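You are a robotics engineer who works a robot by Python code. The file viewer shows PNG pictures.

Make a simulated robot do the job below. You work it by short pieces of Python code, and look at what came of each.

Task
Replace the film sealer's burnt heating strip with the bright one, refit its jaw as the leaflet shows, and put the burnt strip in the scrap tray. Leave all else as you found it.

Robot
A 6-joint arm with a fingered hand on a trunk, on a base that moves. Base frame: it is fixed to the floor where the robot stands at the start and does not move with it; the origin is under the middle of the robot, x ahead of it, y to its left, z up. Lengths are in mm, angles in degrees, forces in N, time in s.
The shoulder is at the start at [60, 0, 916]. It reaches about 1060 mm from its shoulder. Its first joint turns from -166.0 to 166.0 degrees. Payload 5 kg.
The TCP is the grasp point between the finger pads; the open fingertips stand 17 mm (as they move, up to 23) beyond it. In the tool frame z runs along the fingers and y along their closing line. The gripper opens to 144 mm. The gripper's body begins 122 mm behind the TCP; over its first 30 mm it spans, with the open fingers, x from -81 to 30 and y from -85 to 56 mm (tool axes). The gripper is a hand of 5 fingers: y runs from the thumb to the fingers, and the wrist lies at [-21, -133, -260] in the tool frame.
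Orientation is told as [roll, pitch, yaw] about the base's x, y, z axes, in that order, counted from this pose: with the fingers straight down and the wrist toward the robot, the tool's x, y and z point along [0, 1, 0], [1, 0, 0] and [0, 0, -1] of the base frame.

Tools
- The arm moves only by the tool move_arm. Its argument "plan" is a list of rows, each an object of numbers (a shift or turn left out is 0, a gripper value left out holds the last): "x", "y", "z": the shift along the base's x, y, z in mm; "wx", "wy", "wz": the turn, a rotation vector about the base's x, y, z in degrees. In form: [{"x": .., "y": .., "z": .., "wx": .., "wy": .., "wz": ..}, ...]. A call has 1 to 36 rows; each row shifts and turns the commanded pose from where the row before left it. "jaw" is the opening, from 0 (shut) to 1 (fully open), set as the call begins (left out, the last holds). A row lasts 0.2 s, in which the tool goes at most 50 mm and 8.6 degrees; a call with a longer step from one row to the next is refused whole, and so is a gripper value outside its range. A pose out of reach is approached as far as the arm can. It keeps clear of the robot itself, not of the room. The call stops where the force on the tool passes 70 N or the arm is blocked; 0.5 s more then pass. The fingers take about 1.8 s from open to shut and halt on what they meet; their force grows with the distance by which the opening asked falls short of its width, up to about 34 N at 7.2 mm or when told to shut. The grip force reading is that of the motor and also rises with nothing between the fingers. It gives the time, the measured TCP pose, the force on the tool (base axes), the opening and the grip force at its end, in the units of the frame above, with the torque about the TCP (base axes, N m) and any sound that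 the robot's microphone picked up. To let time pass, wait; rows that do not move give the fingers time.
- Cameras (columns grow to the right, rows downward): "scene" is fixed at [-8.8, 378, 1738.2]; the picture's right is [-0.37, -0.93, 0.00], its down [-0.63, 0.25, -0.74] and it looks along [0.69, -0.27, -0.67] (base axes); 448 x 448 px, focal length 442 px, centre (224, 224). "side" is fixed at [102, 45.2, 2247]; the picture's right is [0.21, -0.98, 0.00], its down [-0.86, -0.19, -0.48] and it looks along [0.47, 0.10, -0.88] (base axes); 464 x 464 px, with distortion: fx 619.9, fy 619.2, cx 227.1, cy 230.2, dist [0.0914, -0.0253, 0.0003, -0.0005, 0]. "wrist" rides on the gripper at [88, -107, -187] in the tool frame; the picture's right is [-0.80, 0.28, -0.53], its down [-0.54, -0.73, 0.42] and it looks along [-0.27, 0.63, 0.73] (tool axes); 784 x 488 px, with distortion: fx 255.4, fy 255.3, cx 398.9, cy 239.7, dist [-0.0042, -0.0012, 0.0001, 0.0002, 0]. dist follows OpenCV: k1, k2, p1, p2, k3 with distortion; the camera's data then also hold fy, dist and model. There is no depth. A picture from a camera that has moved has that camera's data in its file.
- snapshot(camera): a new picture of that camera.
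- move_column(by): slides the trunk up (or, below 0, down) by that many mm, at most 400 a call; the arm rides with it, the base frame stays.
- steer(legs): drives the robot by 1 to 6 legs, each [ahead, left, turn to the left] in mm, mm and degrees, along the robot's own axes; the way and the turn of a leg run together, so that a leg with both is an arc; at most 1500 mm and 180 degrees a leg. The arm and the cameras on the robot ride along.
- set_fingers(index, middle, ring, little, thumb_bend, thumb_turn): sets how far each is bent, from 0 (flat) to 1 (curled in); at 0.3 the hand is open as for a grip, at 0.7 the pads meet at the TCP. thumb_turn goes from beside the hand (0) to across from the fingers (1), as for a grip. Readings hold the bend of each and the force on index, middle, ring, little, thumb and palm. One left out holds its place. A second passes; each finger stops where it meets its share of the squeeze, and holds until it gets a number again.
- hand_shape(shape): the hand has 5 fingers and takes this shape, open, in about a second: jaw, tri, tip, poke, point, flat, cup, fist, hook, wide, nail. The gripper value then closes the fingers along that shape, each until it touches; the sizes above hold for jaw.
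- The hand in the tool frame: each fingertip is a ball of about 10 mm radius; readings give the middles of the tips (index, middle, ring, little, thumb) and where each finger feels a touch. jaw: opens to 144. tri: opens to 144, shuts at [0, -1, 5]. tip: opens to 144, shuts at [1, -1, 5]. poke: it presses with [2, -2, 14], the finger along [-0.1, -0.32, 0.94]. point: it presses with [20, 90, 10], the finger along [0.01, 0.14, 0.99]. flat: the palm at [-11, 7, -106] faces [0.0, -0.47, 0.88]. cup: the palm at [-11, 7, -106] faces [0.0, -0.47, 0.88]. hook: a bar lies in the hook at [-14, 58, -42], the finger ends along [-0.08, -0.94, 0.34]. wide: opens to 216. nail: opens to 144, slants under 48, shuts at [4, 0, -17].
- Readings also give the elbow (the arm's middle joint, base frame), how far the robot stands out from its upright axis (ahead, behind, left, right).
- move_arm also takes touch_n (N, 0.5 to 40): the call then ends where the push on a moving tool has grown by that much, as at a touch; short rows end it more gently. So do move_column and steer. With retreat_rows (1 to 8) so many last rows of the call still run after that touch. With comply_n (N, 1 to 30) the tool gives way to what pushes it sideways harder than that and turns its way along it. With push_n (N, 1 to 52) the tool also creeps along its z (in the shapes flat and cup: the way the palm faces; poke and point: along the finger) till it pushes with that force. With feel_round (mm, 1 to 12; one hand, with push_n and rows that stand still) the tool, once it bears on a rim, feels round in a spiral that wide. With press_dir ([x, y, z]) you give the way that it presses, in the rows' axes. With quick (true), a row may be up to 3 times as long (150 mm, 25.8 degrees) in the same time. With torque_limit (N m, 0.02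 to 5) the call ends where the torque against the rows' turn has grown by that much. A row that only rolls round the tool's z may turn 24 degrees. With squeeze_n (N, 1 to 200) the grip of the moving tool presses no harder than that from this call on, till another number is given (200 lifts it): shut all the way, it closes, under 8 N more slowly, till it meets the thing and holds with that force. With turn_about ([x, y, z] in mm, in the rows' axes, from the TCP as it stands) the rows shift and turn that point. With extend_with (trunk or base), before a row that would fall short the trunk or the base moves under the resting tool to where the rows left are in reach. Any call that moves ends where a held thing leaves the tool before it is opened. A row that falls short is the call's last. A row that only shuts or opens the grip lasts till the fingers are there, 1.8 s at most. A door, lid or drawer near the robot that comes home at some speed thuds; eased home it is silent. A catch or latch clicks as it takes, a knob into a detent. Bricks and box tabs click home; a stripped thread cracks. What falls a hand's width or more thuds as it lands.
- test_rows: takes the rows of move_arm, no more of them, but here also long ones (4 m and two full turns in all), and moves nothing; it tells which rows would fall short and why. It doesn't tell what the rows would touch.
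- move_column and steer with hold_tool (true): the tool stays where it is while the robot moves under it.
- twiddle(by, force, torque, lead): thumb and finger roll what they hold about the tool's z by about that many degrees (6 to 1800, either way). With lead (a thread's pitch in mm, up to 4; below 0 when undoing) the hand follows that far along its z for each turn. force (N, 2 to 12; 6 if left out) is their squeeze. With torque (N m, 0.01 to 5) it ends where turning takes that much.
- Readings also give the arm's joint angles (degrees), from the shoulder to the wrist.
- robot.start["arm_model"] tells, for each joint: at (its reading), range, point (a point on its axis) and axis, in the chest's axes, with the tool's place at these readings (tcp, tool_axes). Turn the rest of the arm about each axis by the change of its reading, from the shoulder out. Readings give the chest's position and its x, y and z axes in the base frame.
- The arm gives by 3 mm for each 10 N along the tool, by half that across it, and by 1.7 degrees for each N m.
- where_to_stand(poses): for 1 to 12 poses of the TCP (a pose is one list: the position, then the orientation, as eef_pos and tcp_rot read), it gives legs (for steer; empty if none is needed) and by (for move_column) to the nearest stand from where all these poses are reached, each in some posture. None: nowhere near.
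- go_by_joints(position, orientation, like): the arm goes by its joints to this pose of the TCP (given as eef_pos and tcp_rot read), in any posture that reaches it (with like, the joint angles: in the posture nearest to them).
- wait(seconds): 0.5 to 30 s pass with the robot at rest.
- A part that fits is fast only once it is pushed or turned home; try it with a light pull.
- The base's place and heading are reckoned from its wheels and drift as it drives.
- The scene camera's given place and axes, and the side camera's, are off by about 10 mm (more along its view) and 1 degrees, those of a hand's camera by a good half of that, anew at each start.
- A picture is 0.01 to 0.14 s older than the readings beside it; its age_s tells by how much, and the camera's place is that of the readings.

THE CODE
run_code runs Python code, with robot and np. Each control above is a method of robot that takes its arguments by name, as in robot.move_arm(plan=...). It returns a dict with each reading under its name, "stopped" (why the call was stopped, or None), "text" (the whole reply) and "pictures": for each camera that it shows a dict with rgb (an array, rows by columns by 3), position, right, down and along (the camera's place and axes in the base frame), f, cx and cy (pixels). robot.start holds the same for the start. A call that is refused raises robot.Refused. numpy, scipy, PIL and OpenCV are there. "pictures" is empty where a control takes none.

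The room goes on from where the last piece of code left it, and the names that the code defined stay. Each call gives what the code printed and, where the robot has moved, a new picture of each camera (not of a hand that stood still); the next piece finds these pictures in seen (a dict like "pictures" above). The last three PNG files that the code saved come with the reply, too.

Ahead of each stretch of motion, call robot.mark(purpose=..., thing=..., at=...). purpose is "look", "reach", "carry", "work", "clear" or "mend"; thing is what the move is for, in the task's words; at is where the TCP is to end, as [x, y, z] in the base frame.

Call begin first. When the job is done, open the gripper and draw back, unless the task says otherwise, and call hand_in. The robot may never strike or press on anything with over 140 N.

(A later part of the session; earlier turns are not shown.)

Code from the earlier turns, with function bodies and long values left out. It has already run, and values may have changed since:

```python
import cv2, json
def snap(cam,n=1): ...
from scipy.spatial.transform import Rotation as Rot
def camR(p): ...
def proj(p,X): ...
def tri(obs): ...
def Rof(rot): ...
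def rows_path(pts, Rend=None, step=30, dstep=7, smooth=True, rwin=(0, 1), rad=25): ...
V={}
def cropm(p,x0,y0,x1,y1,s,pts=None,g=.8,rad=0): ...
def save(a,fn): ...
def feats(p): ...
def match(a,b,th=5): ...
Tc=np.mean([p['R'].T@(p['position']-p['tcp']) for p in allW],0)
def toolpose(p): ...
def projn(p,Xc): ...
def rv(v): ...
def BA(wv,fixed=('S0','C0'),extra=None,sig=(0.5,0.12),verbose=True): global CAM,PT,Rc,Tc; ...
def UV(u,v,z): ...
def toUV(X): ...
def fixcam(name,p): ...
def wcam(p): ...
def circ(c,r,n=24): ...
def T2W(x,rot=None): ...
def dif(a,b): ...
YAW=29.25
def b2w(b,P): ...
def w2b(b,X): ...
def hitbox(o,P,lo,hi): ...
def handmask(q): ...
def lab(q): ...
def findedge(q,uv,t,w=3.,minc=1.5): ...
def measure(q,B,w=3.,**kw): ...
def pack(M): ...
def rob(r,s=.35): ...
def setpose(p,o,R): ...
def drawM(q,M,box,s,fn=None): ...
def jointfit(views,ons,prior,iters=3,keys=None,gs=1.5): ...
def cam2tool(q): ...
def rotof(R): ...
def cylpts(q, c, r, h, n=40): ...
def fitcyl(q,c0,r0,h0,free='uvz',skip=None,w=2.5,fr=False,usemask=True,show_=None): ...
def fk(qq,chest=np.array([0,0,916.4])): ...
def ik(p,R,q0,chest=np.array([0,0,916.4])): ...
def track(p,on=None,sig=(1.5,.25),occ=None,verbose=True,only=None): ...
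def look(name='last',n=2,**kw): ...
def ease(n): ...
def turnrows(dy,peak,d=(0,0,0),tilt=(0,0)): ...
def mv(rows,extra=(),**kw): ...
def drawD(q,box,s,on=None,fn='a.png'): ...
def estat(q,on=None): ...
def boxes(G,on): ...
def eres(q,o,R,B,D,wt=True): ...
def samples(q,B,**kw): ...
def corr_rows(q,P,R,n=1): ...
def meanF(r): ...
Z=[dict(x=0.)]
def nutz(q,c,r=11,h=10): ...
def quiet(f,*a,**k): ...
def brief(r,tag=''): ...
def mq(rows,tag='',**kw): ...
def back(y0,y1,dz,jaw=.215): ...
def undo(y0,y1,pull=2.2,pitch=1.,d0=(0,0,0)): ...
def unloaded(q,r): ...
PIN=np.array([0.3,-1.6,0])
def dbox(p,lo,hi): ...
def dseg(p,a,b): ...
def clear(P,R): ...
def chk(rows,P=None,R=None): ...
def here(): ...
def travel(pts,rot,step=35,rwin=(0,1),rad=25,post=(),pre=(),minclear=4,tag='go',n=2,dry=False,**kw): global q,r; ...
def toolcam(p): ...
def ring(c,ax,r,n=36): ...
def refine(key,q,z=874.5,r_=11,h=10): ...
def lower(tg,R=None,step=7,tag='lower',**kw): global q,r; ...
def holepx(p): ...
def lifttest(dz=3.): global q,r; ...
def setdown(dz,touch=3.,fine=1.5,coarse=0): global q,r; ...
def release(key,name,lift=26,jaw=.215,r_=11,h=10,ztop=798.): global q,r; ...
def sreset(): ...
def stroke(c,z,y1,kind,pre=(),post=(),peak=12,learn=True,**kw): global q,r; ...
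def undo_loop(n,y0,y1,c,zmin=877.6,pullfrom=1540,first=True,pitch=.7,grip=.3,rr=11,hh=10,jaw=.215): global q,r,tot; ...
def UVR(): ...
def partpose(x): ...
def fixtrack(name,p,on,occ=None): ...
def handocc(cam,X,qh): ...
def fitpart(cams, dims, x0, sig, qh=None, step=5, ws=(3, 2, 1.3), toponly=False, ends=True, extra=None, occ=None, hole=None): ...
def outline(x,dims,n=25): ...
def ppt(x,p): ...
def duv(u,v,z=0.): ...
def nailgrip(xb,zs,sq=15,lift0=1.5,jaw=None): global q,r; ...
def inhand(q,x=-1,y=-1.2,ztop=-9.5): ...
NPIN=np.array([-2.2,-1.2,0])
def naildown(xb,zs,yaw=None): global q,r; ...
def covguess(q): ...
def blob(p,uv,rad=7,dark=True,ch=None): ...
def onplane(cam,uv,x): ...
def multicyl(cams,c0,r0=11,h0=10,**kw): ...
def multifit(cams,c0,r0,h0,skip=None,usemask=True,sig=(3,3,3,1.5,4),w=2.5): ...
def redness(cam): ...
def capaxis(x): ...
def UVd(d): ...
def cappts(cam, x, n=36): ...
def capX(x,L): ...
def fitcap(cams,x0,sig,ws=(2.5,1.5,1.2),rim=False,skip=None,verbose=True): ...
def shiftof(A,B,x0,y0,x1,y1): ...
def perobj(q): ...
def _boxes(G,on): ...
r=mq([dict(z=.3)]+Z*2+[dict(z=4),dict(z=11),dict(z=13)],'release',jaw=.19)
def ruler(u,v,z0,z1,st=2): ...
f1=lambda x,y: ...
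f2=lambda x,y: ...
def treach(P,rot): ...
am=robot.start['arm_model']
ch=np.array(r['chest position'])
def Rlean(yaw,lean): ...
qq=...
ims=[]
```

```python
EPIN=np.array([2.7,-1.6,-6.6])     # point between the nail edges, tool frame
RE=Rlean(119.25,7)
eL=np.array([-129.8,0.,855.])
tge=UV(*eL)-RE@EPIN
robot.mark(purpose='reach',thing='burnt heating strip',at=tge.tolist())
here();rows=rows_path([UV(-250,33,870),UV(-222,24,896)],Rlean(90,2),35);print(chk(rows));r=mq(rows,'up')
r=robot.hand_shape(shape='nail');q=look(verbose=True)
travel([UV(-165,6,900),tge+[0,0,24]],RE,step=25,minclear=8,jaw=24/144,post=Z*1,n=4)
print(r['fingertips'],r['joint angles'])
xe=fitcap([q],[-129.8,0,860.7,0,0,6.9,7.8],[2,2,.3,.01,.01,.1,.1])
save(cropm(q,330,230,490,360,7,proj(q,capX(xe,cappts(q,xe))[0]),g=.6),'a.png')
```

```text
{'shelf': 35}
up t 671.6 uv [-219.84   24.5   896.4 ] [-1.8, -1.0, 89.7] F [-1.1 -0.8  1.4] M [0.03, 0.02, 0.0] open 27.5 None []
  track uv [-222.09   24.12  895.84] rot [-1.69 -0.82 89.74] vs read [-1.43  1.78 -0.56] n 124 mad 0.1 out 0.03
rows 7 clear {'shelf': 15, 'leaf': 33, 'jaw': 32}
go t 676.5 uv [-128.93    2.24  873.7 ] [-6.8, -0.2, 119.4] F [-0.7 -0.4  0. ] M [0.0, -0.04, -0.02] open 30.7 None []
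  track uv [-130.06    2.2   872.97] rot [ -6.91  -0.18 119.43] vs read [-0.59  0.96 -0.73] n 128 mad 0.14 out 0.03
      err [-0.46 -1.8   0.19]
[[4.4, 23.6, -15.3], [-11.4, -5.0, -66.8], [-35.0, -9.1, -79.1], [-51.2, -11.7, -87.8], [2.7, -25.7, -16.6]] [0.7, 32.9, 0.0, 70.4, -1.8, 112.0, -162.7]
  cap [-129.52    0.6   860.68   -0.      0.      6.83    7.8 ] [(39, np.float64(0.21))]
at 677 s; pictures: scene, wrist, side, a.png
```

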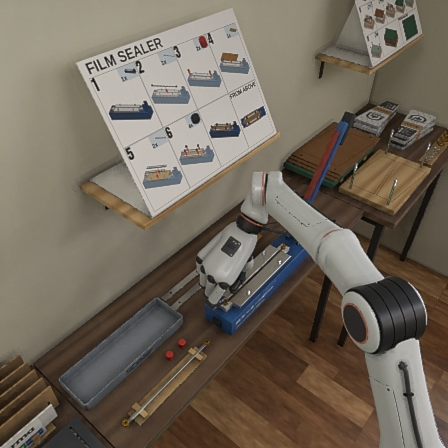

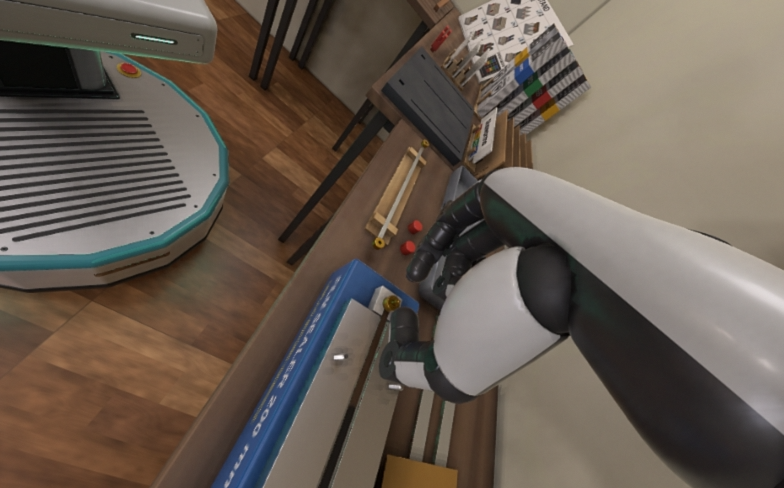

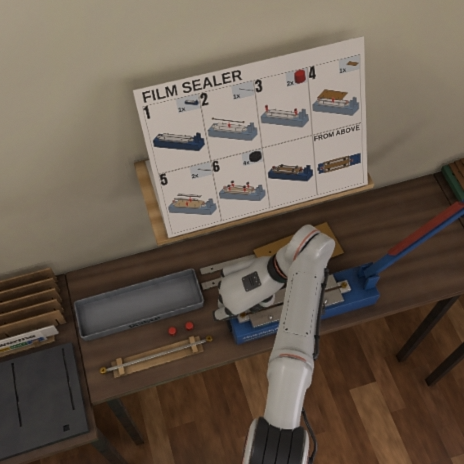

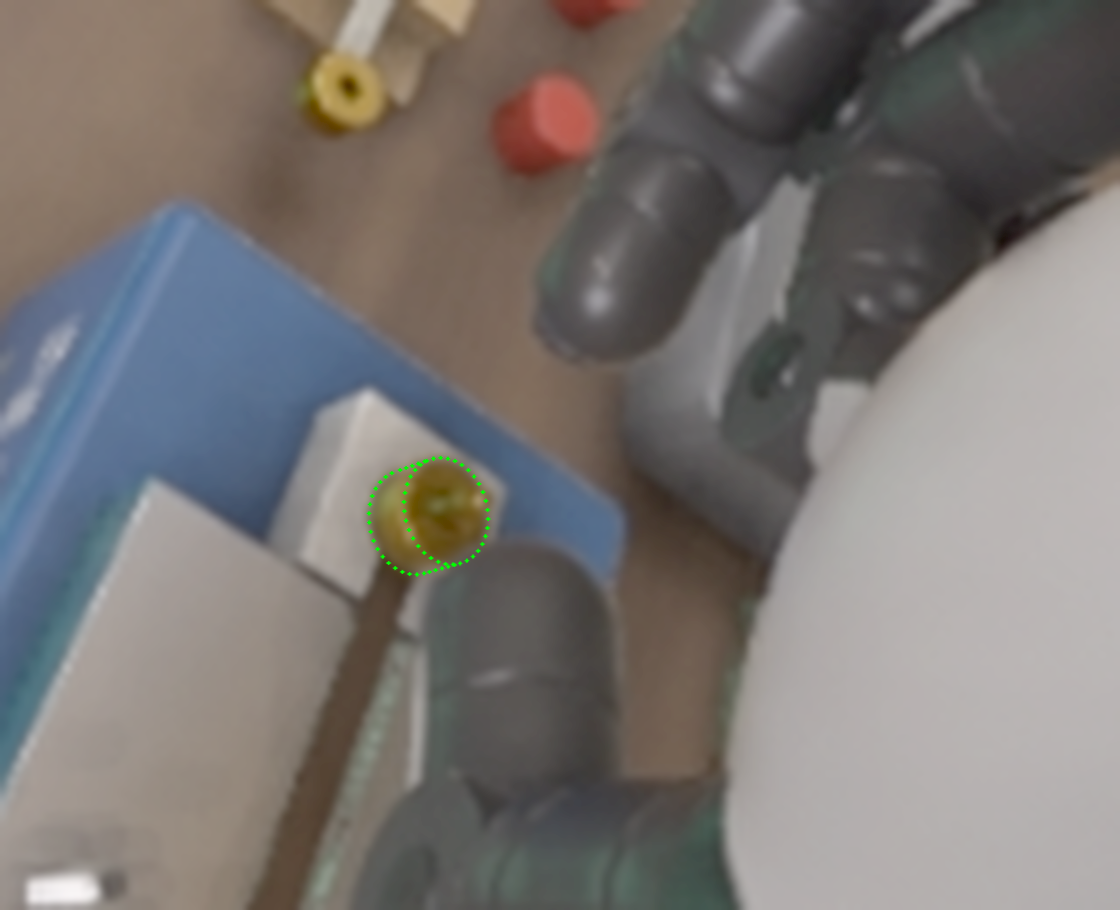

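```python
CAM['E0']=q;V['E0']=V['last']
tge=UV(-129.6,.4,855)-RE@EPIN
here();rows=rows_path([tge+[0,0,3.5]],RE,7)+[dict(z=-1.1)]*6
r=mq(rows,'down',touch_n=2.2);q=look(verbose=True);print('nails at',toUV(q['P']+q['Rt']@EPIN),r['touch'],r['finger forces'])
save(cropm(q,330,230,490,360,7,g=.6),'a.png')
```

```text
down t 680.2 uv [-131.63    2.95  846.9 ] [-6.8, -0.1, 119.4] F [ 0.7  0.1 -0.3] M [-0.02, -0.03, 0.0] open 24.2 stopped in row 11: the force on the tool changed by as much as was asked; the commanded pose now lies on the row's line, as far along as the tool got ["stopped in row 11: the force on the tool changed by as much as was asked; the commanded pose now lies on the row's line, as far along as the tool got"]
  track uv [-132.23    3.93  847.66] rot [ -6.89  -0.09 119.42] vs read [0.56 1.01 0.76] n 122 mad 0.12 out 0.01
Traceback (most recent call last):
  File "code107", line 5, in <module>
    r=mq(rows,'down',touch_n=2.2);q=look(verbose=True);print('nails at',toUV(q['P']+q['Rt']@EPIN),r['touch'],r['finger forces'])
                                                                                                  ~^^^^^^^^^
KeyError: 'touch'
at 680 s; pictures: scene, wrist, side
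```

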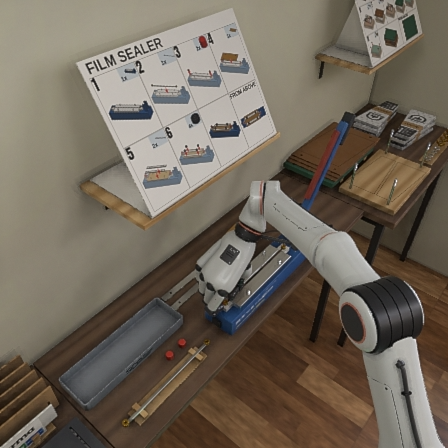

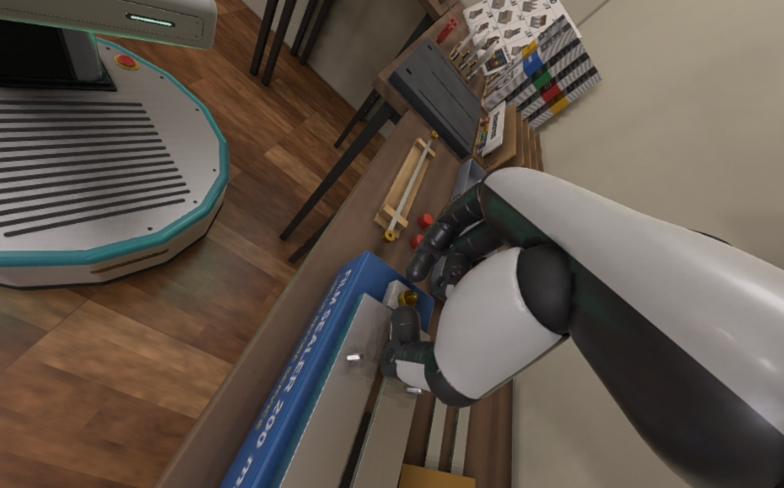

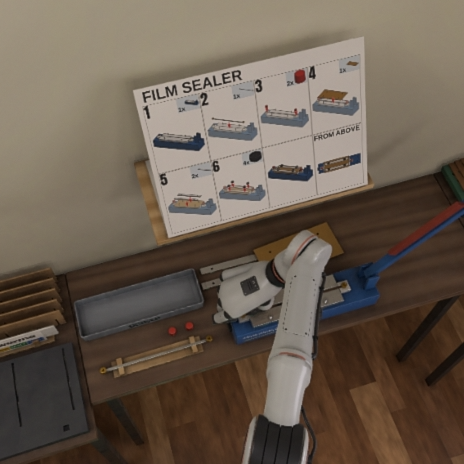

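```python
q=look('E1',4)
print('nails at',toUV(q['P']+q['Rt']@EPIN),r['fingertips'],r['finger forces'])
xe=fitcap([q],[-129.6,.4,860.7,0,0,6.9,7.8],[2,2,.3,.01,.01,.1,.1])
print('eyelet in tool',(UV(*xe[:3])-q['P'])@q['Rt'])
save(cropm(q,360,245,470,345,9,proj(q,capX(xe,cappts(q,xe))[0]),g=.6),'a.png')
```

```text
track uv [-132.26    3.93  847.66] rot [ -6.88  -0.09 119.43] vs read [0.55 1.03 0.76] n 122 mad 0.12 out 0.01
nails at [-130.63    0.47  853.89] [[4.4, 23.6, -15.3], [-11.4, -5.0, -66.8], [-35.0, -9.1, -79.1], [-52.5, -11.1, -88.4], [3.2, -24.4, -17.9]] [0.1, 0.0, 0.0, 0.0, 0.2, 0.0]
  cap [-129.63    0.76  860.7     0.      0.      6.89    7.81] [(32, np.float64(0.11))]
eyelet in tool [  1.6   -2.6  -13.33]
at 680 s; pictures: a.png
```

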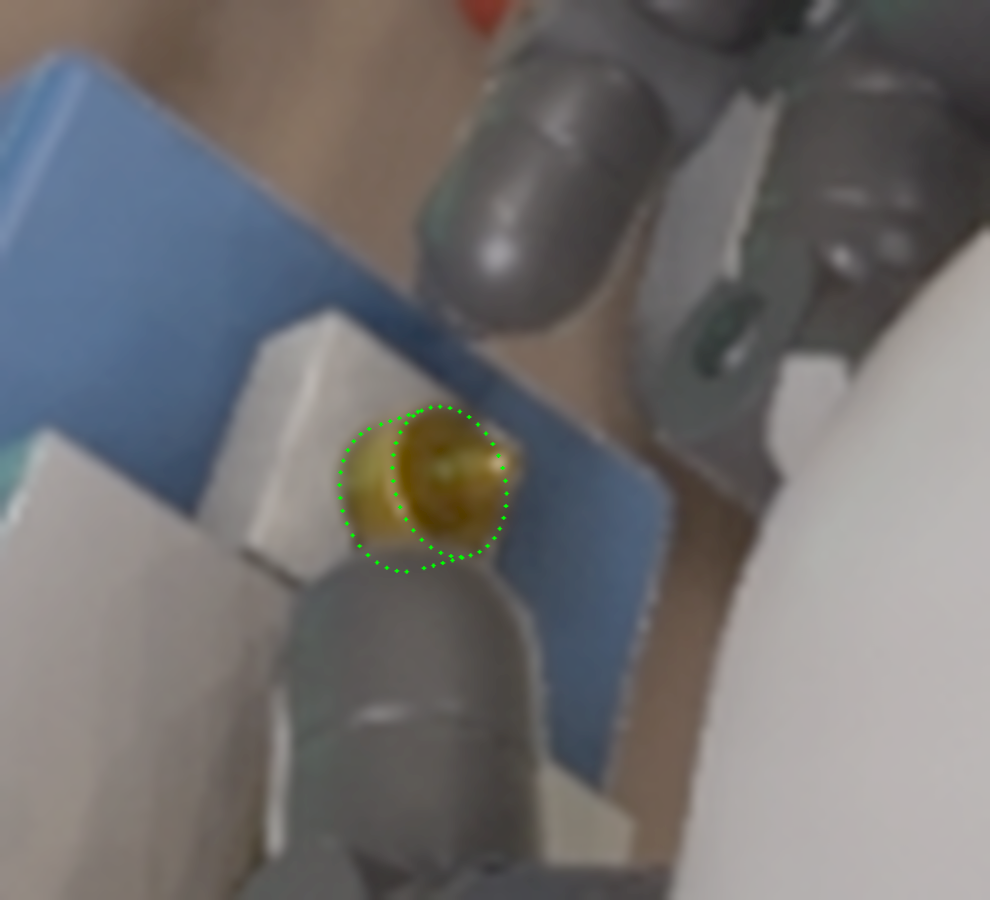

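```python
r=mq([duv(.5,.7,.15),duv(.5,.6,.15)]+Z*4,'shut',jaw=0,squeeze_n=12);q=look('E2',4)
print('nails at',toUV(q['P']+q['Rt']@EPIN),r['fingertips'],r['finger forces'],r.get('touch'))
save(cropm(q,360,245,470,345,9,g=.6),'a.png')
C1=fixcam('C0',snap('scene',4));S1=fixcam('S0',snap('side',4))
```

```text
shut t 686.3 uv [-130.43    5.49  847.4 ] [-6.8, -0.1, 119.4] F [-0.85  0.25  2.08] M [0.02, 0.04, -0.01] open 8.6 None []
  track uv [-131.07    5.95  848.44] rot [ -6.95  -0.11 119.42] vs read [0.09 0.78 1.04] n 123 mad 0.12 out 0.02
nails at [-129.45    2.48  854.66] [[5.6, 13.5, -15.2], [-11.4, -5.7, -74.5], [-35.3, -8.7, -86.1], [-51.7, -9.5, -93.6], [3.2, -16.2, -18.7]] [3.3, 0.0, 0.0, 0.0, 3.9, 0.0] [[3.3, 6.4, -12.6], None, None, None, [3.0, -8.2, -11.8]]
at 686 s; pictures: scene, wrist, side, a.png
```

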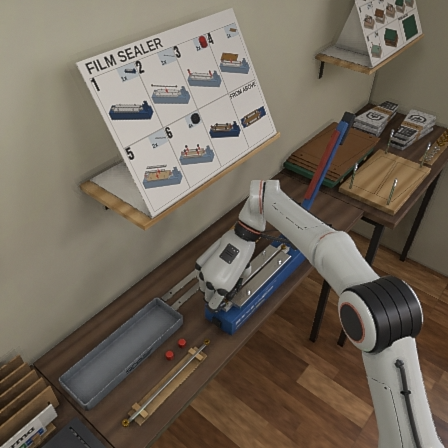

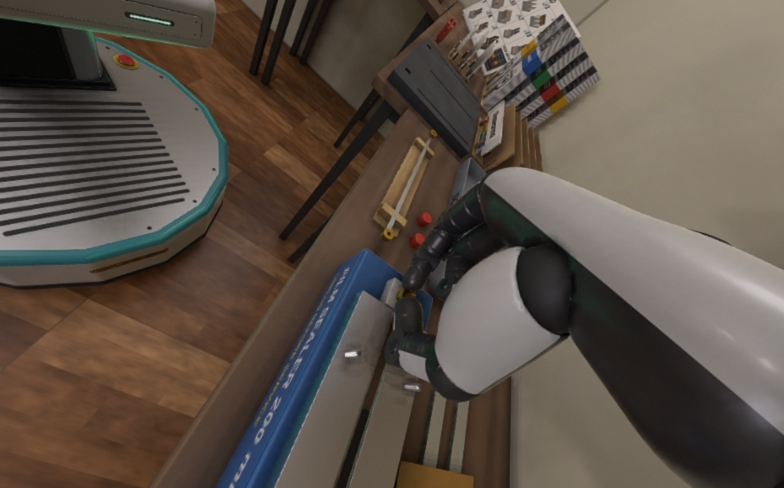

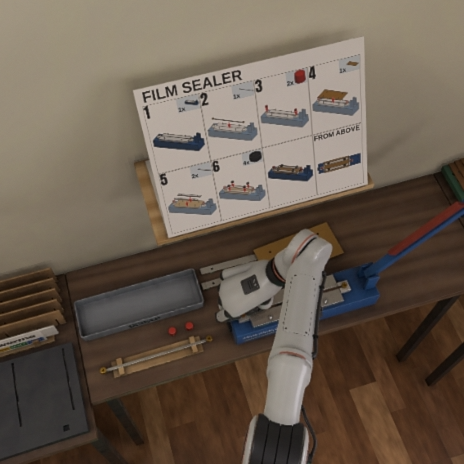

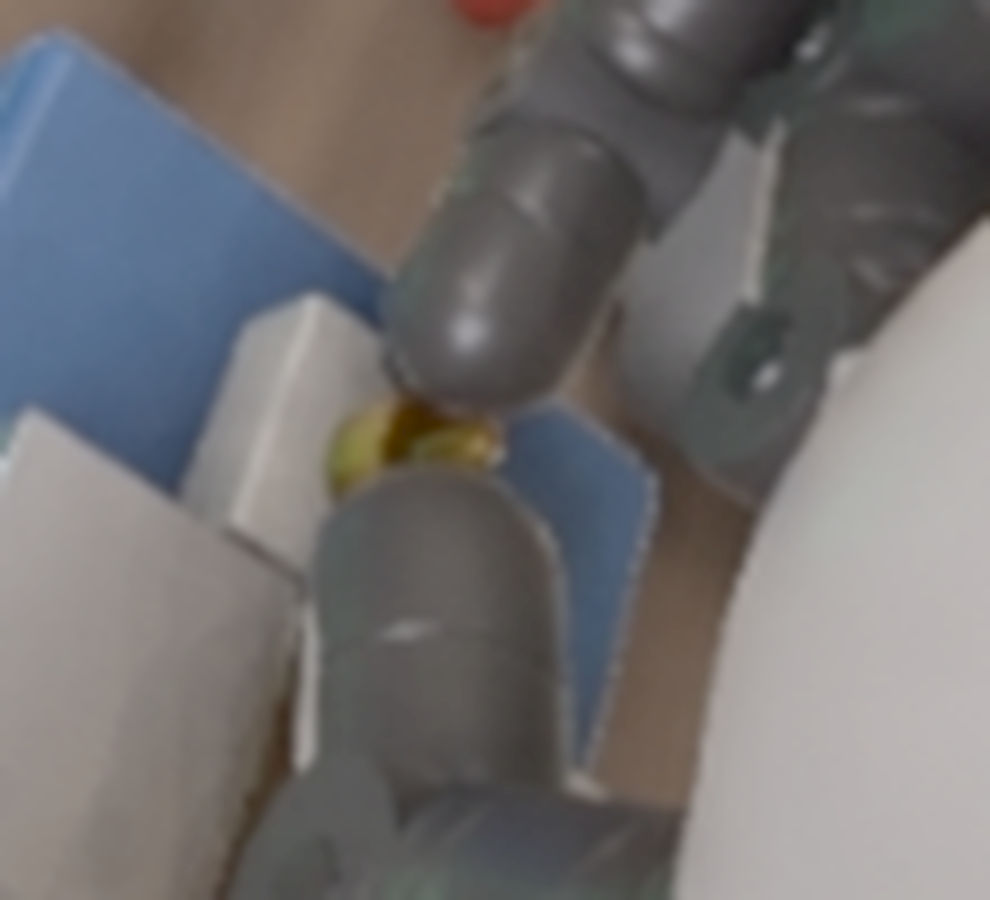

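```python
robot.mark(purpose='carry',thing='burnt heating strip',at=(q['P']+[0,0,23]).tolist())
r=mq([duv(0,-.3,1.5),duv(0,-.3,2.5),duv(.1,-.2,4),duv(.15,0,5),duv(.2,0,5),duv(.2,0,4.5)],'lift',touch_n=5);q=look('E3',4)
print('nails at',toUV(q['P']+q['Rt']@EPIN),r['fingertips'],r['finger forces'],r.get('touch'))
save(cropm(q,300,245,470,488,5,g=.6),'a.png')
C2=fixcam('C0',snap('scene',4));S2=fixcam('S0',snap('side',4))
c_=proj(C1,UV(90,0,860)).astype(int);s_=proj(S1,UV(90,0,860)).astype(int)
save(np.vstack([np.hstack([cropm(c,c_[0]-30,c_[1]-25,c_[0]+30,c_[1]+25,10,g=.7) for c in (C1,C2)]),np.hstack([cropm(c,s_[0]-30,s_[1]-25,s_[0]+30,s_[1]+25,10,g=.7) for c in (S1,S2)])]),'b.png')
```

```text
lift t 688.0 uv [-130.18    4.09  871.6 ] [-6.8, -0.1, 119.4] F [ 0.3  0.  -0.3] M [0.0, 0.03, 0.04] open 4.7 None []
  track uv [-130.76    4.88  871.18] rot [ -6.95  -0.15 119.43] vs read [ 0.41  0.89 -0.42] n 135 mad 0.15 out 0.06
nails at [-129.14    1.41  877.4 ] [[5.5, 12.4, -15.5], [-11.7, -4.8, -80.6], [-35.7, -7.0, -90.6], [-52.1, -8.2, -99.4], [3.0, -16.0, -16.4]] [10.3, 0.0, 0.1, 0.0, 9.8, 0.1] [[3.3, 4.9, -6.2], None, None, None, [4.0, -8.8, -6.3]]
at 688 s; pictures: scene, wrist, side, a.png, b.png
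```

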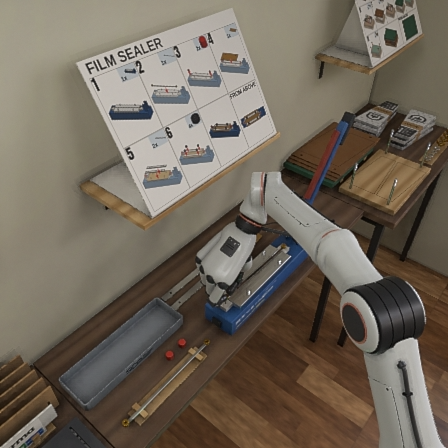

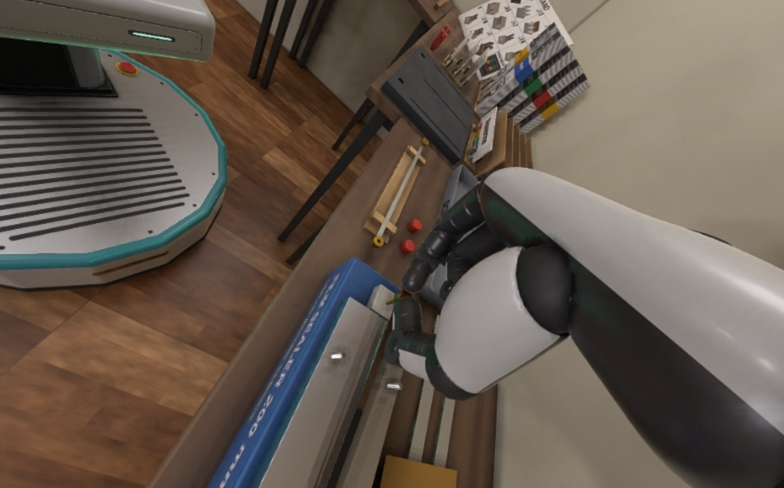

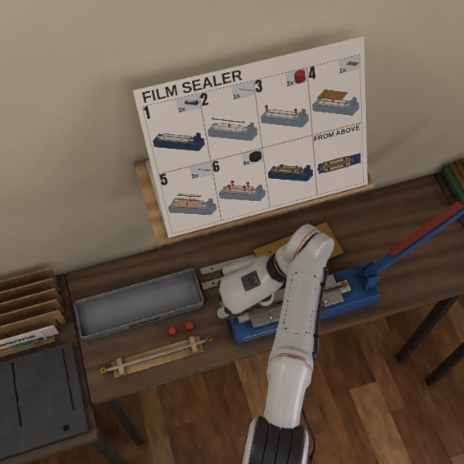

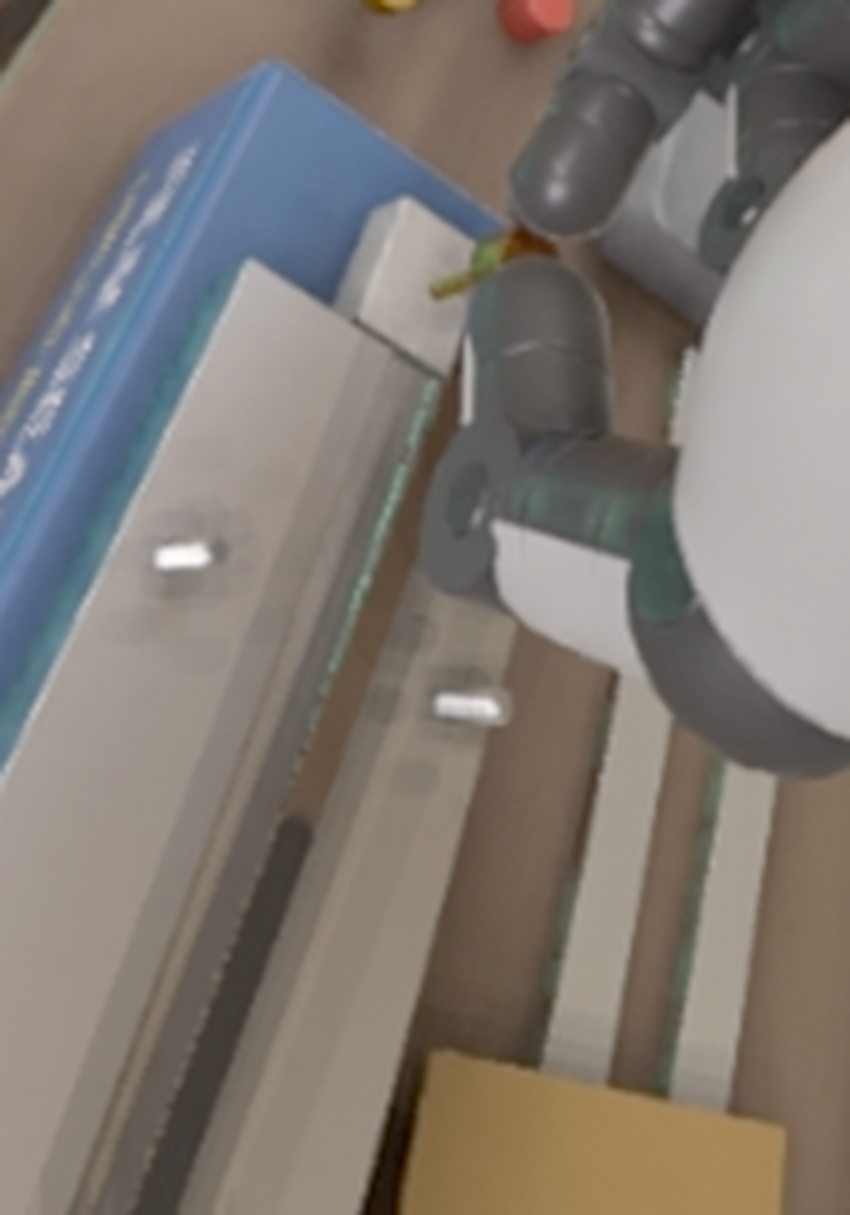

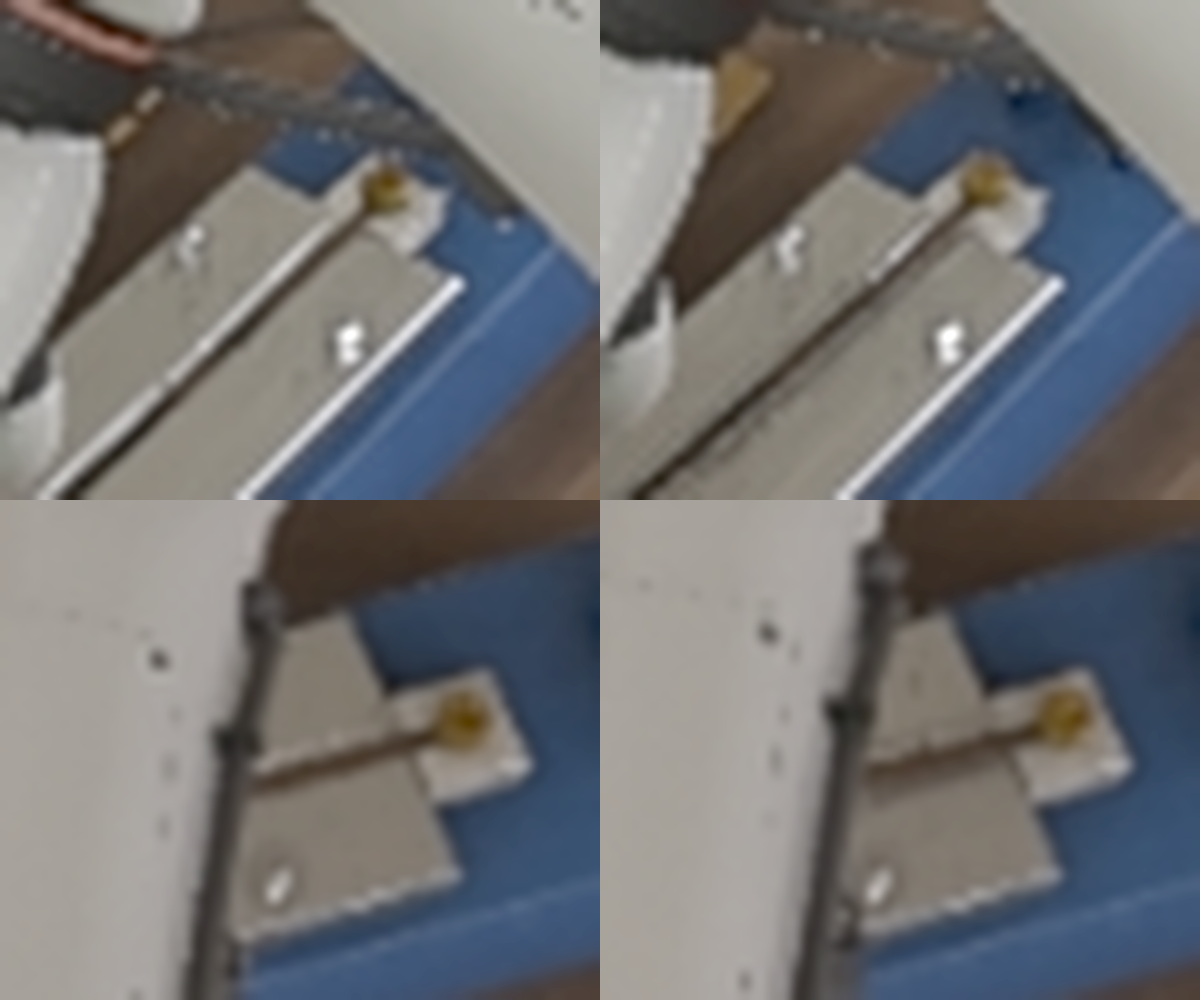

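```python
xe=fitcap([q],[-129.1,1.2,880,0,4,6.9,7.8],[1,1,3,3,1,.1,.1],rim=True)
a=cropm(q,378,280,428,320,18,np.vstack([proj(q,capX(xe,cappts(q,xe))[0]),proj(q,ruler(-129.8,.4,853,870.4,17.4/4))]),g=.6)
save(a,'a.png')
import matplotlib
```

```text
cap [-128.8     1.38  878.9    -0.54    3.95    6.89    7.8 ] [(26, np.float64(0.16))]
Traceback (most recent call last):
  File "code111", line 5, in <module>
    import matplotlib
ModuleNotFoundError: No module named 'matplotlib'
at 688 s; pictures: a.png
```

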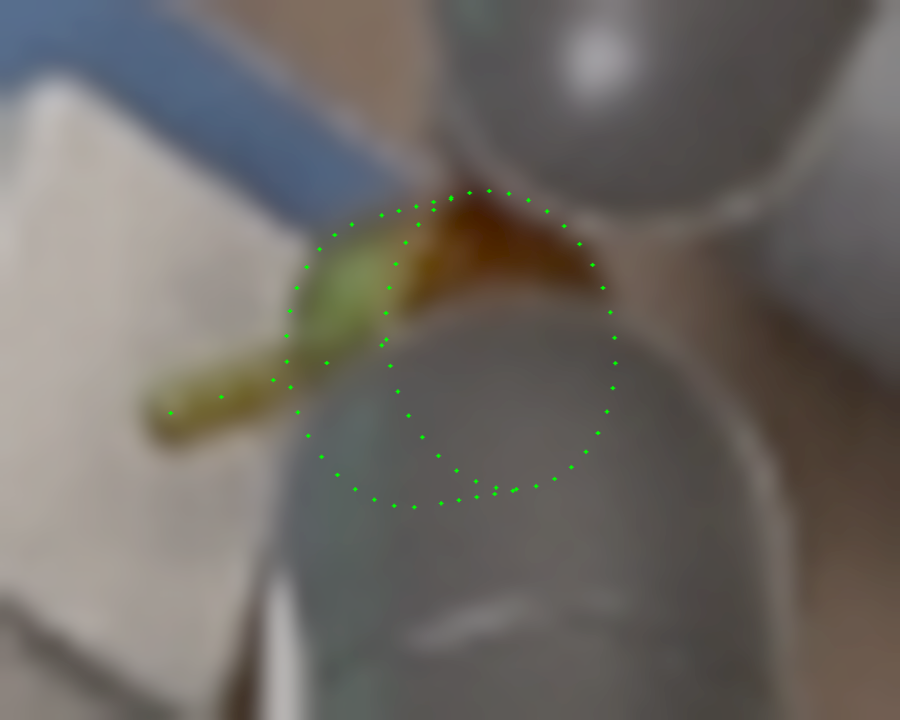

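```python
def rect(cam,u0,u1,v0,v1,z,s=12,g=.6,grid=5):
    uu,vv=np.meshgrid(np.arange(u0,u1,1/s),np.arange(v1,v0,-1/s))
    X=UV(0,0,0)+np.outer(uu.ravel(),UVd([1,0,0]))+np.outer(vv.ravel(),UVd([0,1,0]));X[:,2]=z if np.isscalar(z) else z(uu.ravel(),vv.ravel())
    p=projn(cam,(X-cam['position'])@camR(cam)).reshape(*uu.shape,2).astype(np.float32)
    a=cv2.remap(np.ascontiguousarray(cam['rgb']),p[...,0],p[...,1],cv2.INTER_CUBIC);a=(255*(a/255.)**g).astype(np.uint8)
    if grid:
        for v_ in np.arange(np.ceil(v0/grid)*grid,v1,grid):
            y=int((v1-v_)*s);cv2.line(a,(0,y),(14,y),(0,255,0),1);cv2.putText(a,'%g'%v_,(16,y+4),0,.4,(0,255,0),1)
        for u_ in np.arange(np.ceil(u0/grid)*grid,u1,grid):
            x_=int((u_-u0)*s);cv2.line(a,(x_,0),(x_,10),(0,255,0),1)
    return a
ims=[rect(CAM[k],-20,20,-15,15,855) for k in('E0','E3','capR1')]
ims2=[rect(CAM[k],-135,-95,-15,15,855) for k in('E0','E3','stripv1')]
ims3=[rect(CAM[k],95,135,-15,15,855) for k in('capR0','capR2','capL1')]
save(np.vstack([np.hstack(ims),np.hstack(ims2),np.hstack(ims3)]),'b.png')
```

```text
at 688 s; pictures: b.png
```

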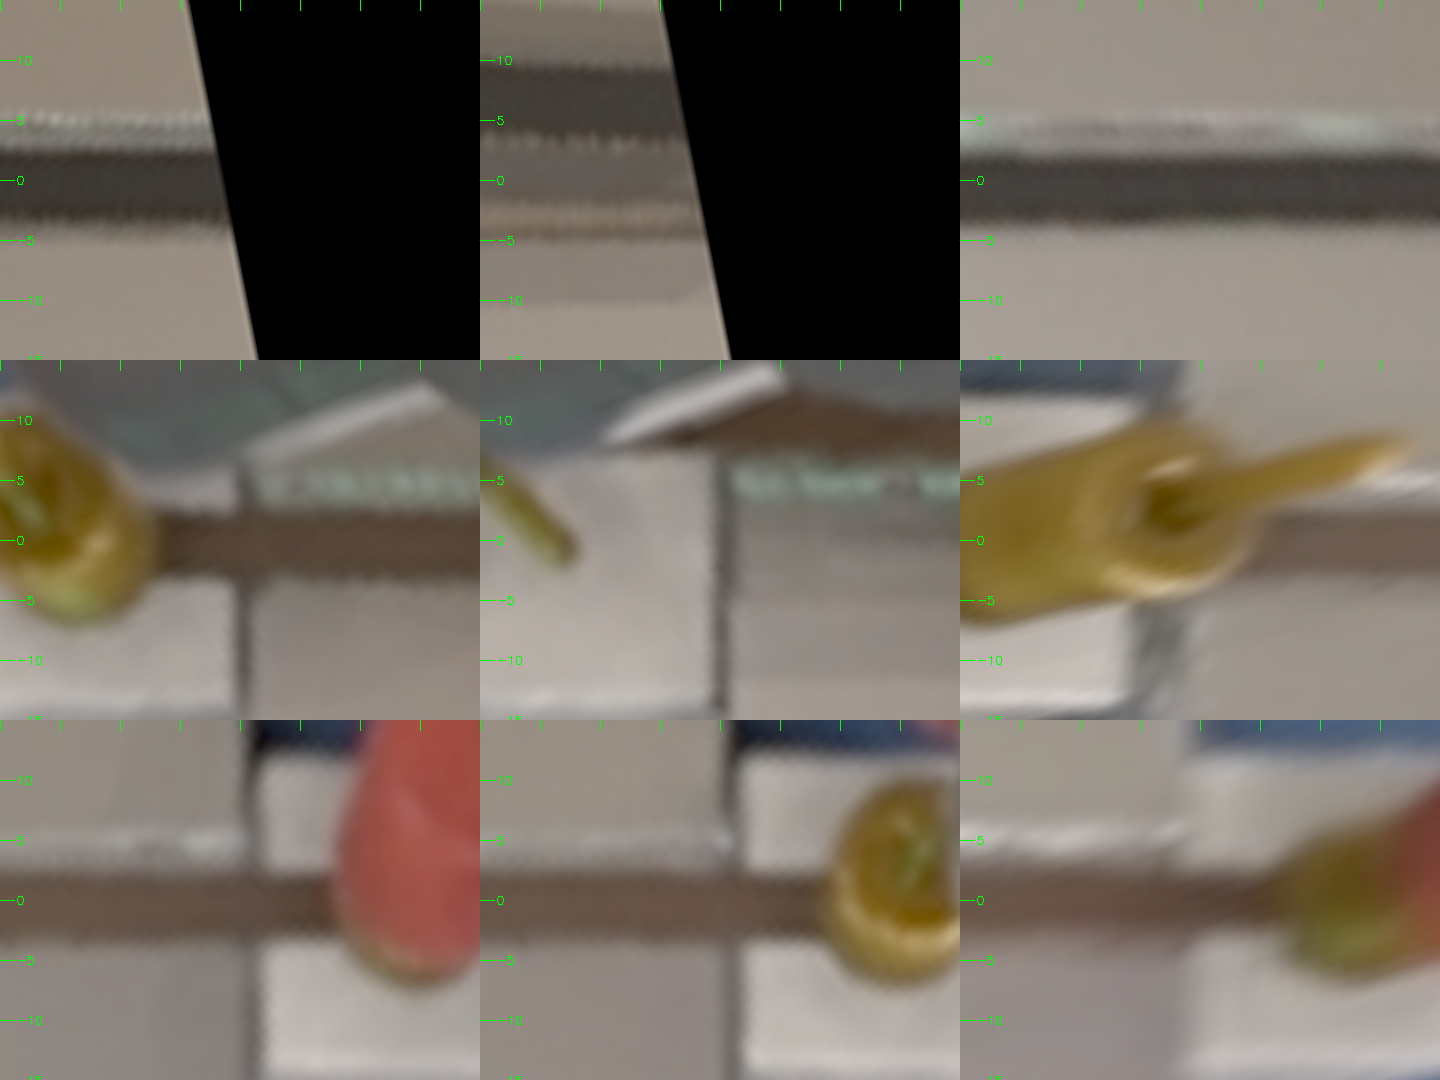

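```python
robot.mark(purpose='carry',thing='burnt heating strip',at=(q['P']+UVd([-.3,-14,-16])).tolist())
r=mq([duv(0,0,2),duv(0,-1,1.5),duv(.1,-4.5,.3),duv(.1,-5.5,-.3),duv(0,-2.7,-2.5),duv(-.2,-.3,-5),duv(-.2,0,-5),duv(-.2,0,-3)]+[dict(z=-1.2)]*4,'lay',touch_n=2.);q=look('E4',4)
print('nails at',toUV(q['P']+q['Rt']@EPIN),r['fingertips'],r['finger forces'],r.get('touch'))
save(cropm(q,300,245,470,488,5,g=.6),'a.png')
save(rect(q,-145,20,-32,32,856,s=8),'b.png')
```

```text
lay t 690.9 uv [-130.88   -6.98  853.1 ] [-6.8, -0.1, 119.4] F [ 0.7 -0.7  0.5] M [0.0, 0.03, 0.0] open 4.4 None []
  track uv [-131.14   -8.67  853.91] rot [ -6.88  -0.14 119.47] vs read [-1.6  -0.6   0.81] n 114 mad 0.12 out 0.01
nails at [-129.52  -12.14  860.14] [[3.9, 11.9, -15.1], [-12.3, -4.0, -82.0], [-36.1, -6.1, -91.8], [-52.2, -7.8, -99.7], [2.7, -16.3, -18.1]] [5.4, 0.0, 0.1, 0.0, 5.3, 0.0] [[4.6, 6.0, -6.8], None, None, None, [3.1, -8.7, -6.7]]
at 691 s; pictures: scene, wrist, side, a.png, b.png
```

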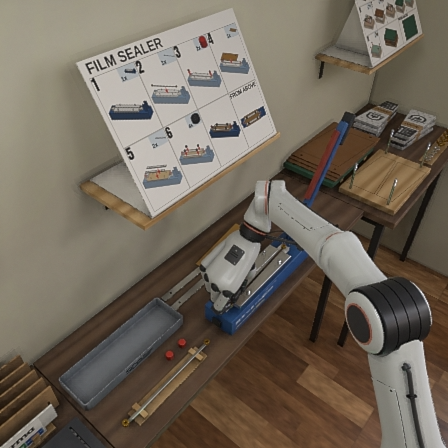

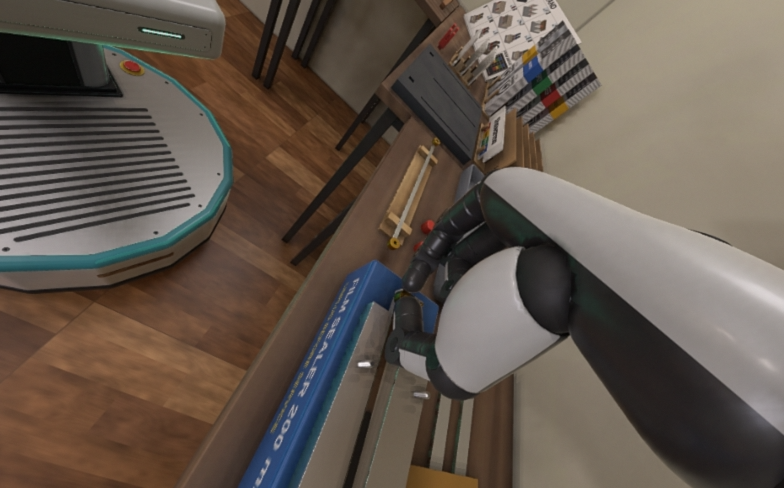

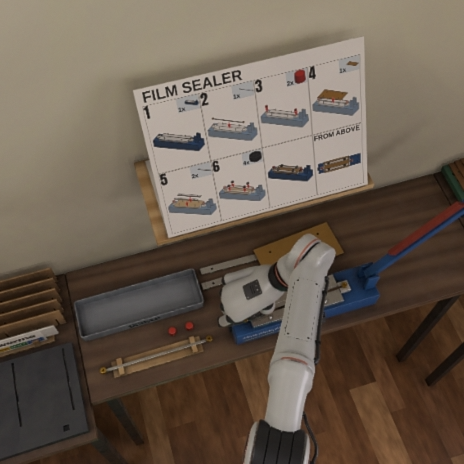

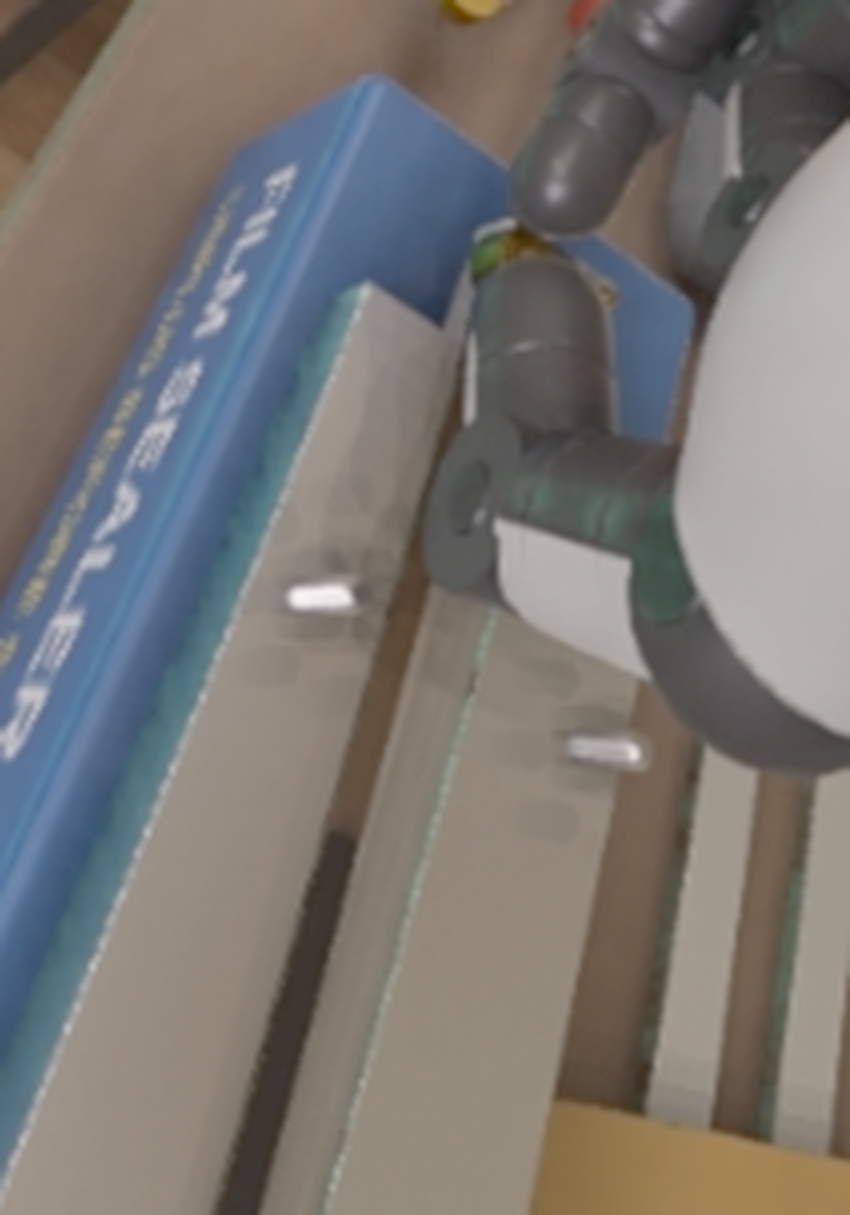

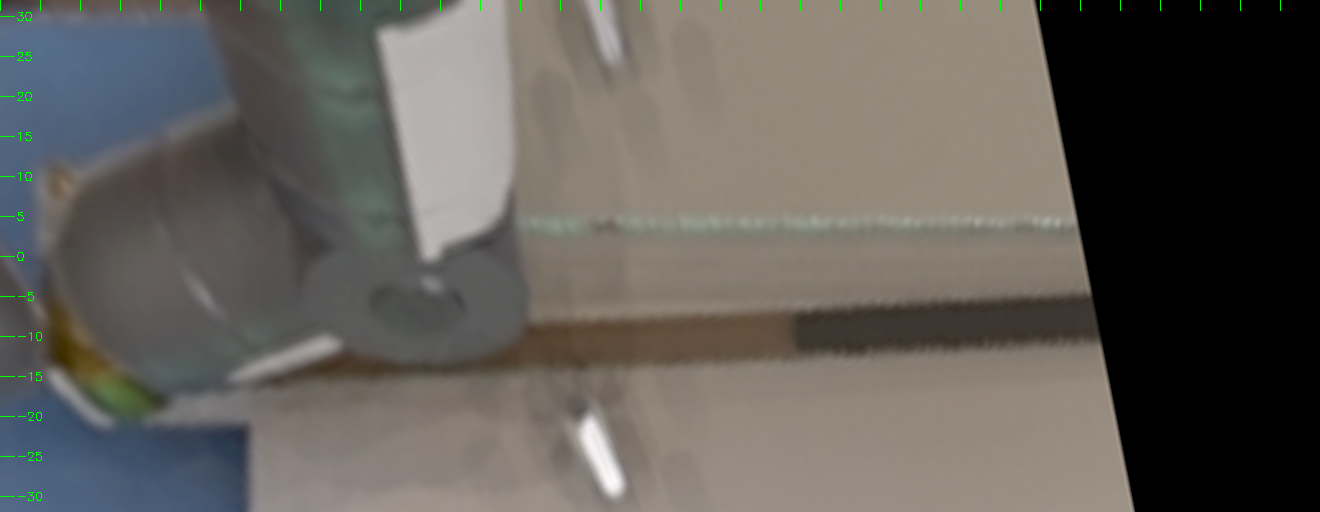

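```python
robot.mark(purpose='clear',thing='burnt heating strip',at=(q['P']+[0,0,20]).tolist())
r=mq(Z*2+[dict(z=3),dict(z=8),dict(z=10)],'release',jaw=23/144);q=look('E5',3)
save(rect(q,-145,30,-32,32,856,s=8),'b.png')
RS=Rof([0,0,YAW+3.1])
tgs=UV(0,-7.2,849)-RS@NPIN
robot.mark(purpose='reach',thing='burnt heating strip',at=tgs.tolist())
travel([UV(-105,-9,888),UV(-25,-8,886),tgs+[0,0,16]],RS,step=25,rad=25,minclear=8,rwin=(.05,.9),jaw=15/144,n=4)
CAM['E6']=q;V['E6']=V['last'];print(r['fingertips'])
save(rect(q,-145,145,-32,32,856,s=5.5),'a.png')
save(cropm(q,340,240,480,350,8,g=.6),'c.png')
```

```text
release t 693.1 uv [-129.88   -9.49  875.2 ] [-6.9, 0.0, 119.4] F [ 0.6 -0.3 -0.3] M [0.04, 0.01, 0.03] open 23.0 None []
  track uv [-130.8    -9.28  875.04] rot [ -7.01  -0.11 119.44] vs read [-0.26  0.9  -0.16] n 126 mad 0.1 out 0.02
rows 19 clear {'shelf': 26, 'jaw': 25}
go t 697.1 uv [ -2.02  -5.68 864.  ] [0.4, 0.0, 32.3] F [ 0.5  0.  -0.5] M [0.0, 0.04, -0.03] open 15.2 None []
  track uv [ -1.08  -5.88 864.02] rot [ 0.4  -0.   32.36] vs read [ 0.28 -0.91  0.02] n 207 mad 0.12 out 0.03
      err [ 0.79 -0.91 -0.98]
[[4.5, 18.1, -15.9], [-11.7, -6.4, -67.3], [-34.7, -10.0, -79.3], [-52.0, -12.3, -88.1], [2.9, -18.9, -18.0]]
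at 697 s; pictures: scene, wrist, side, b.png, a.png, c.png
```

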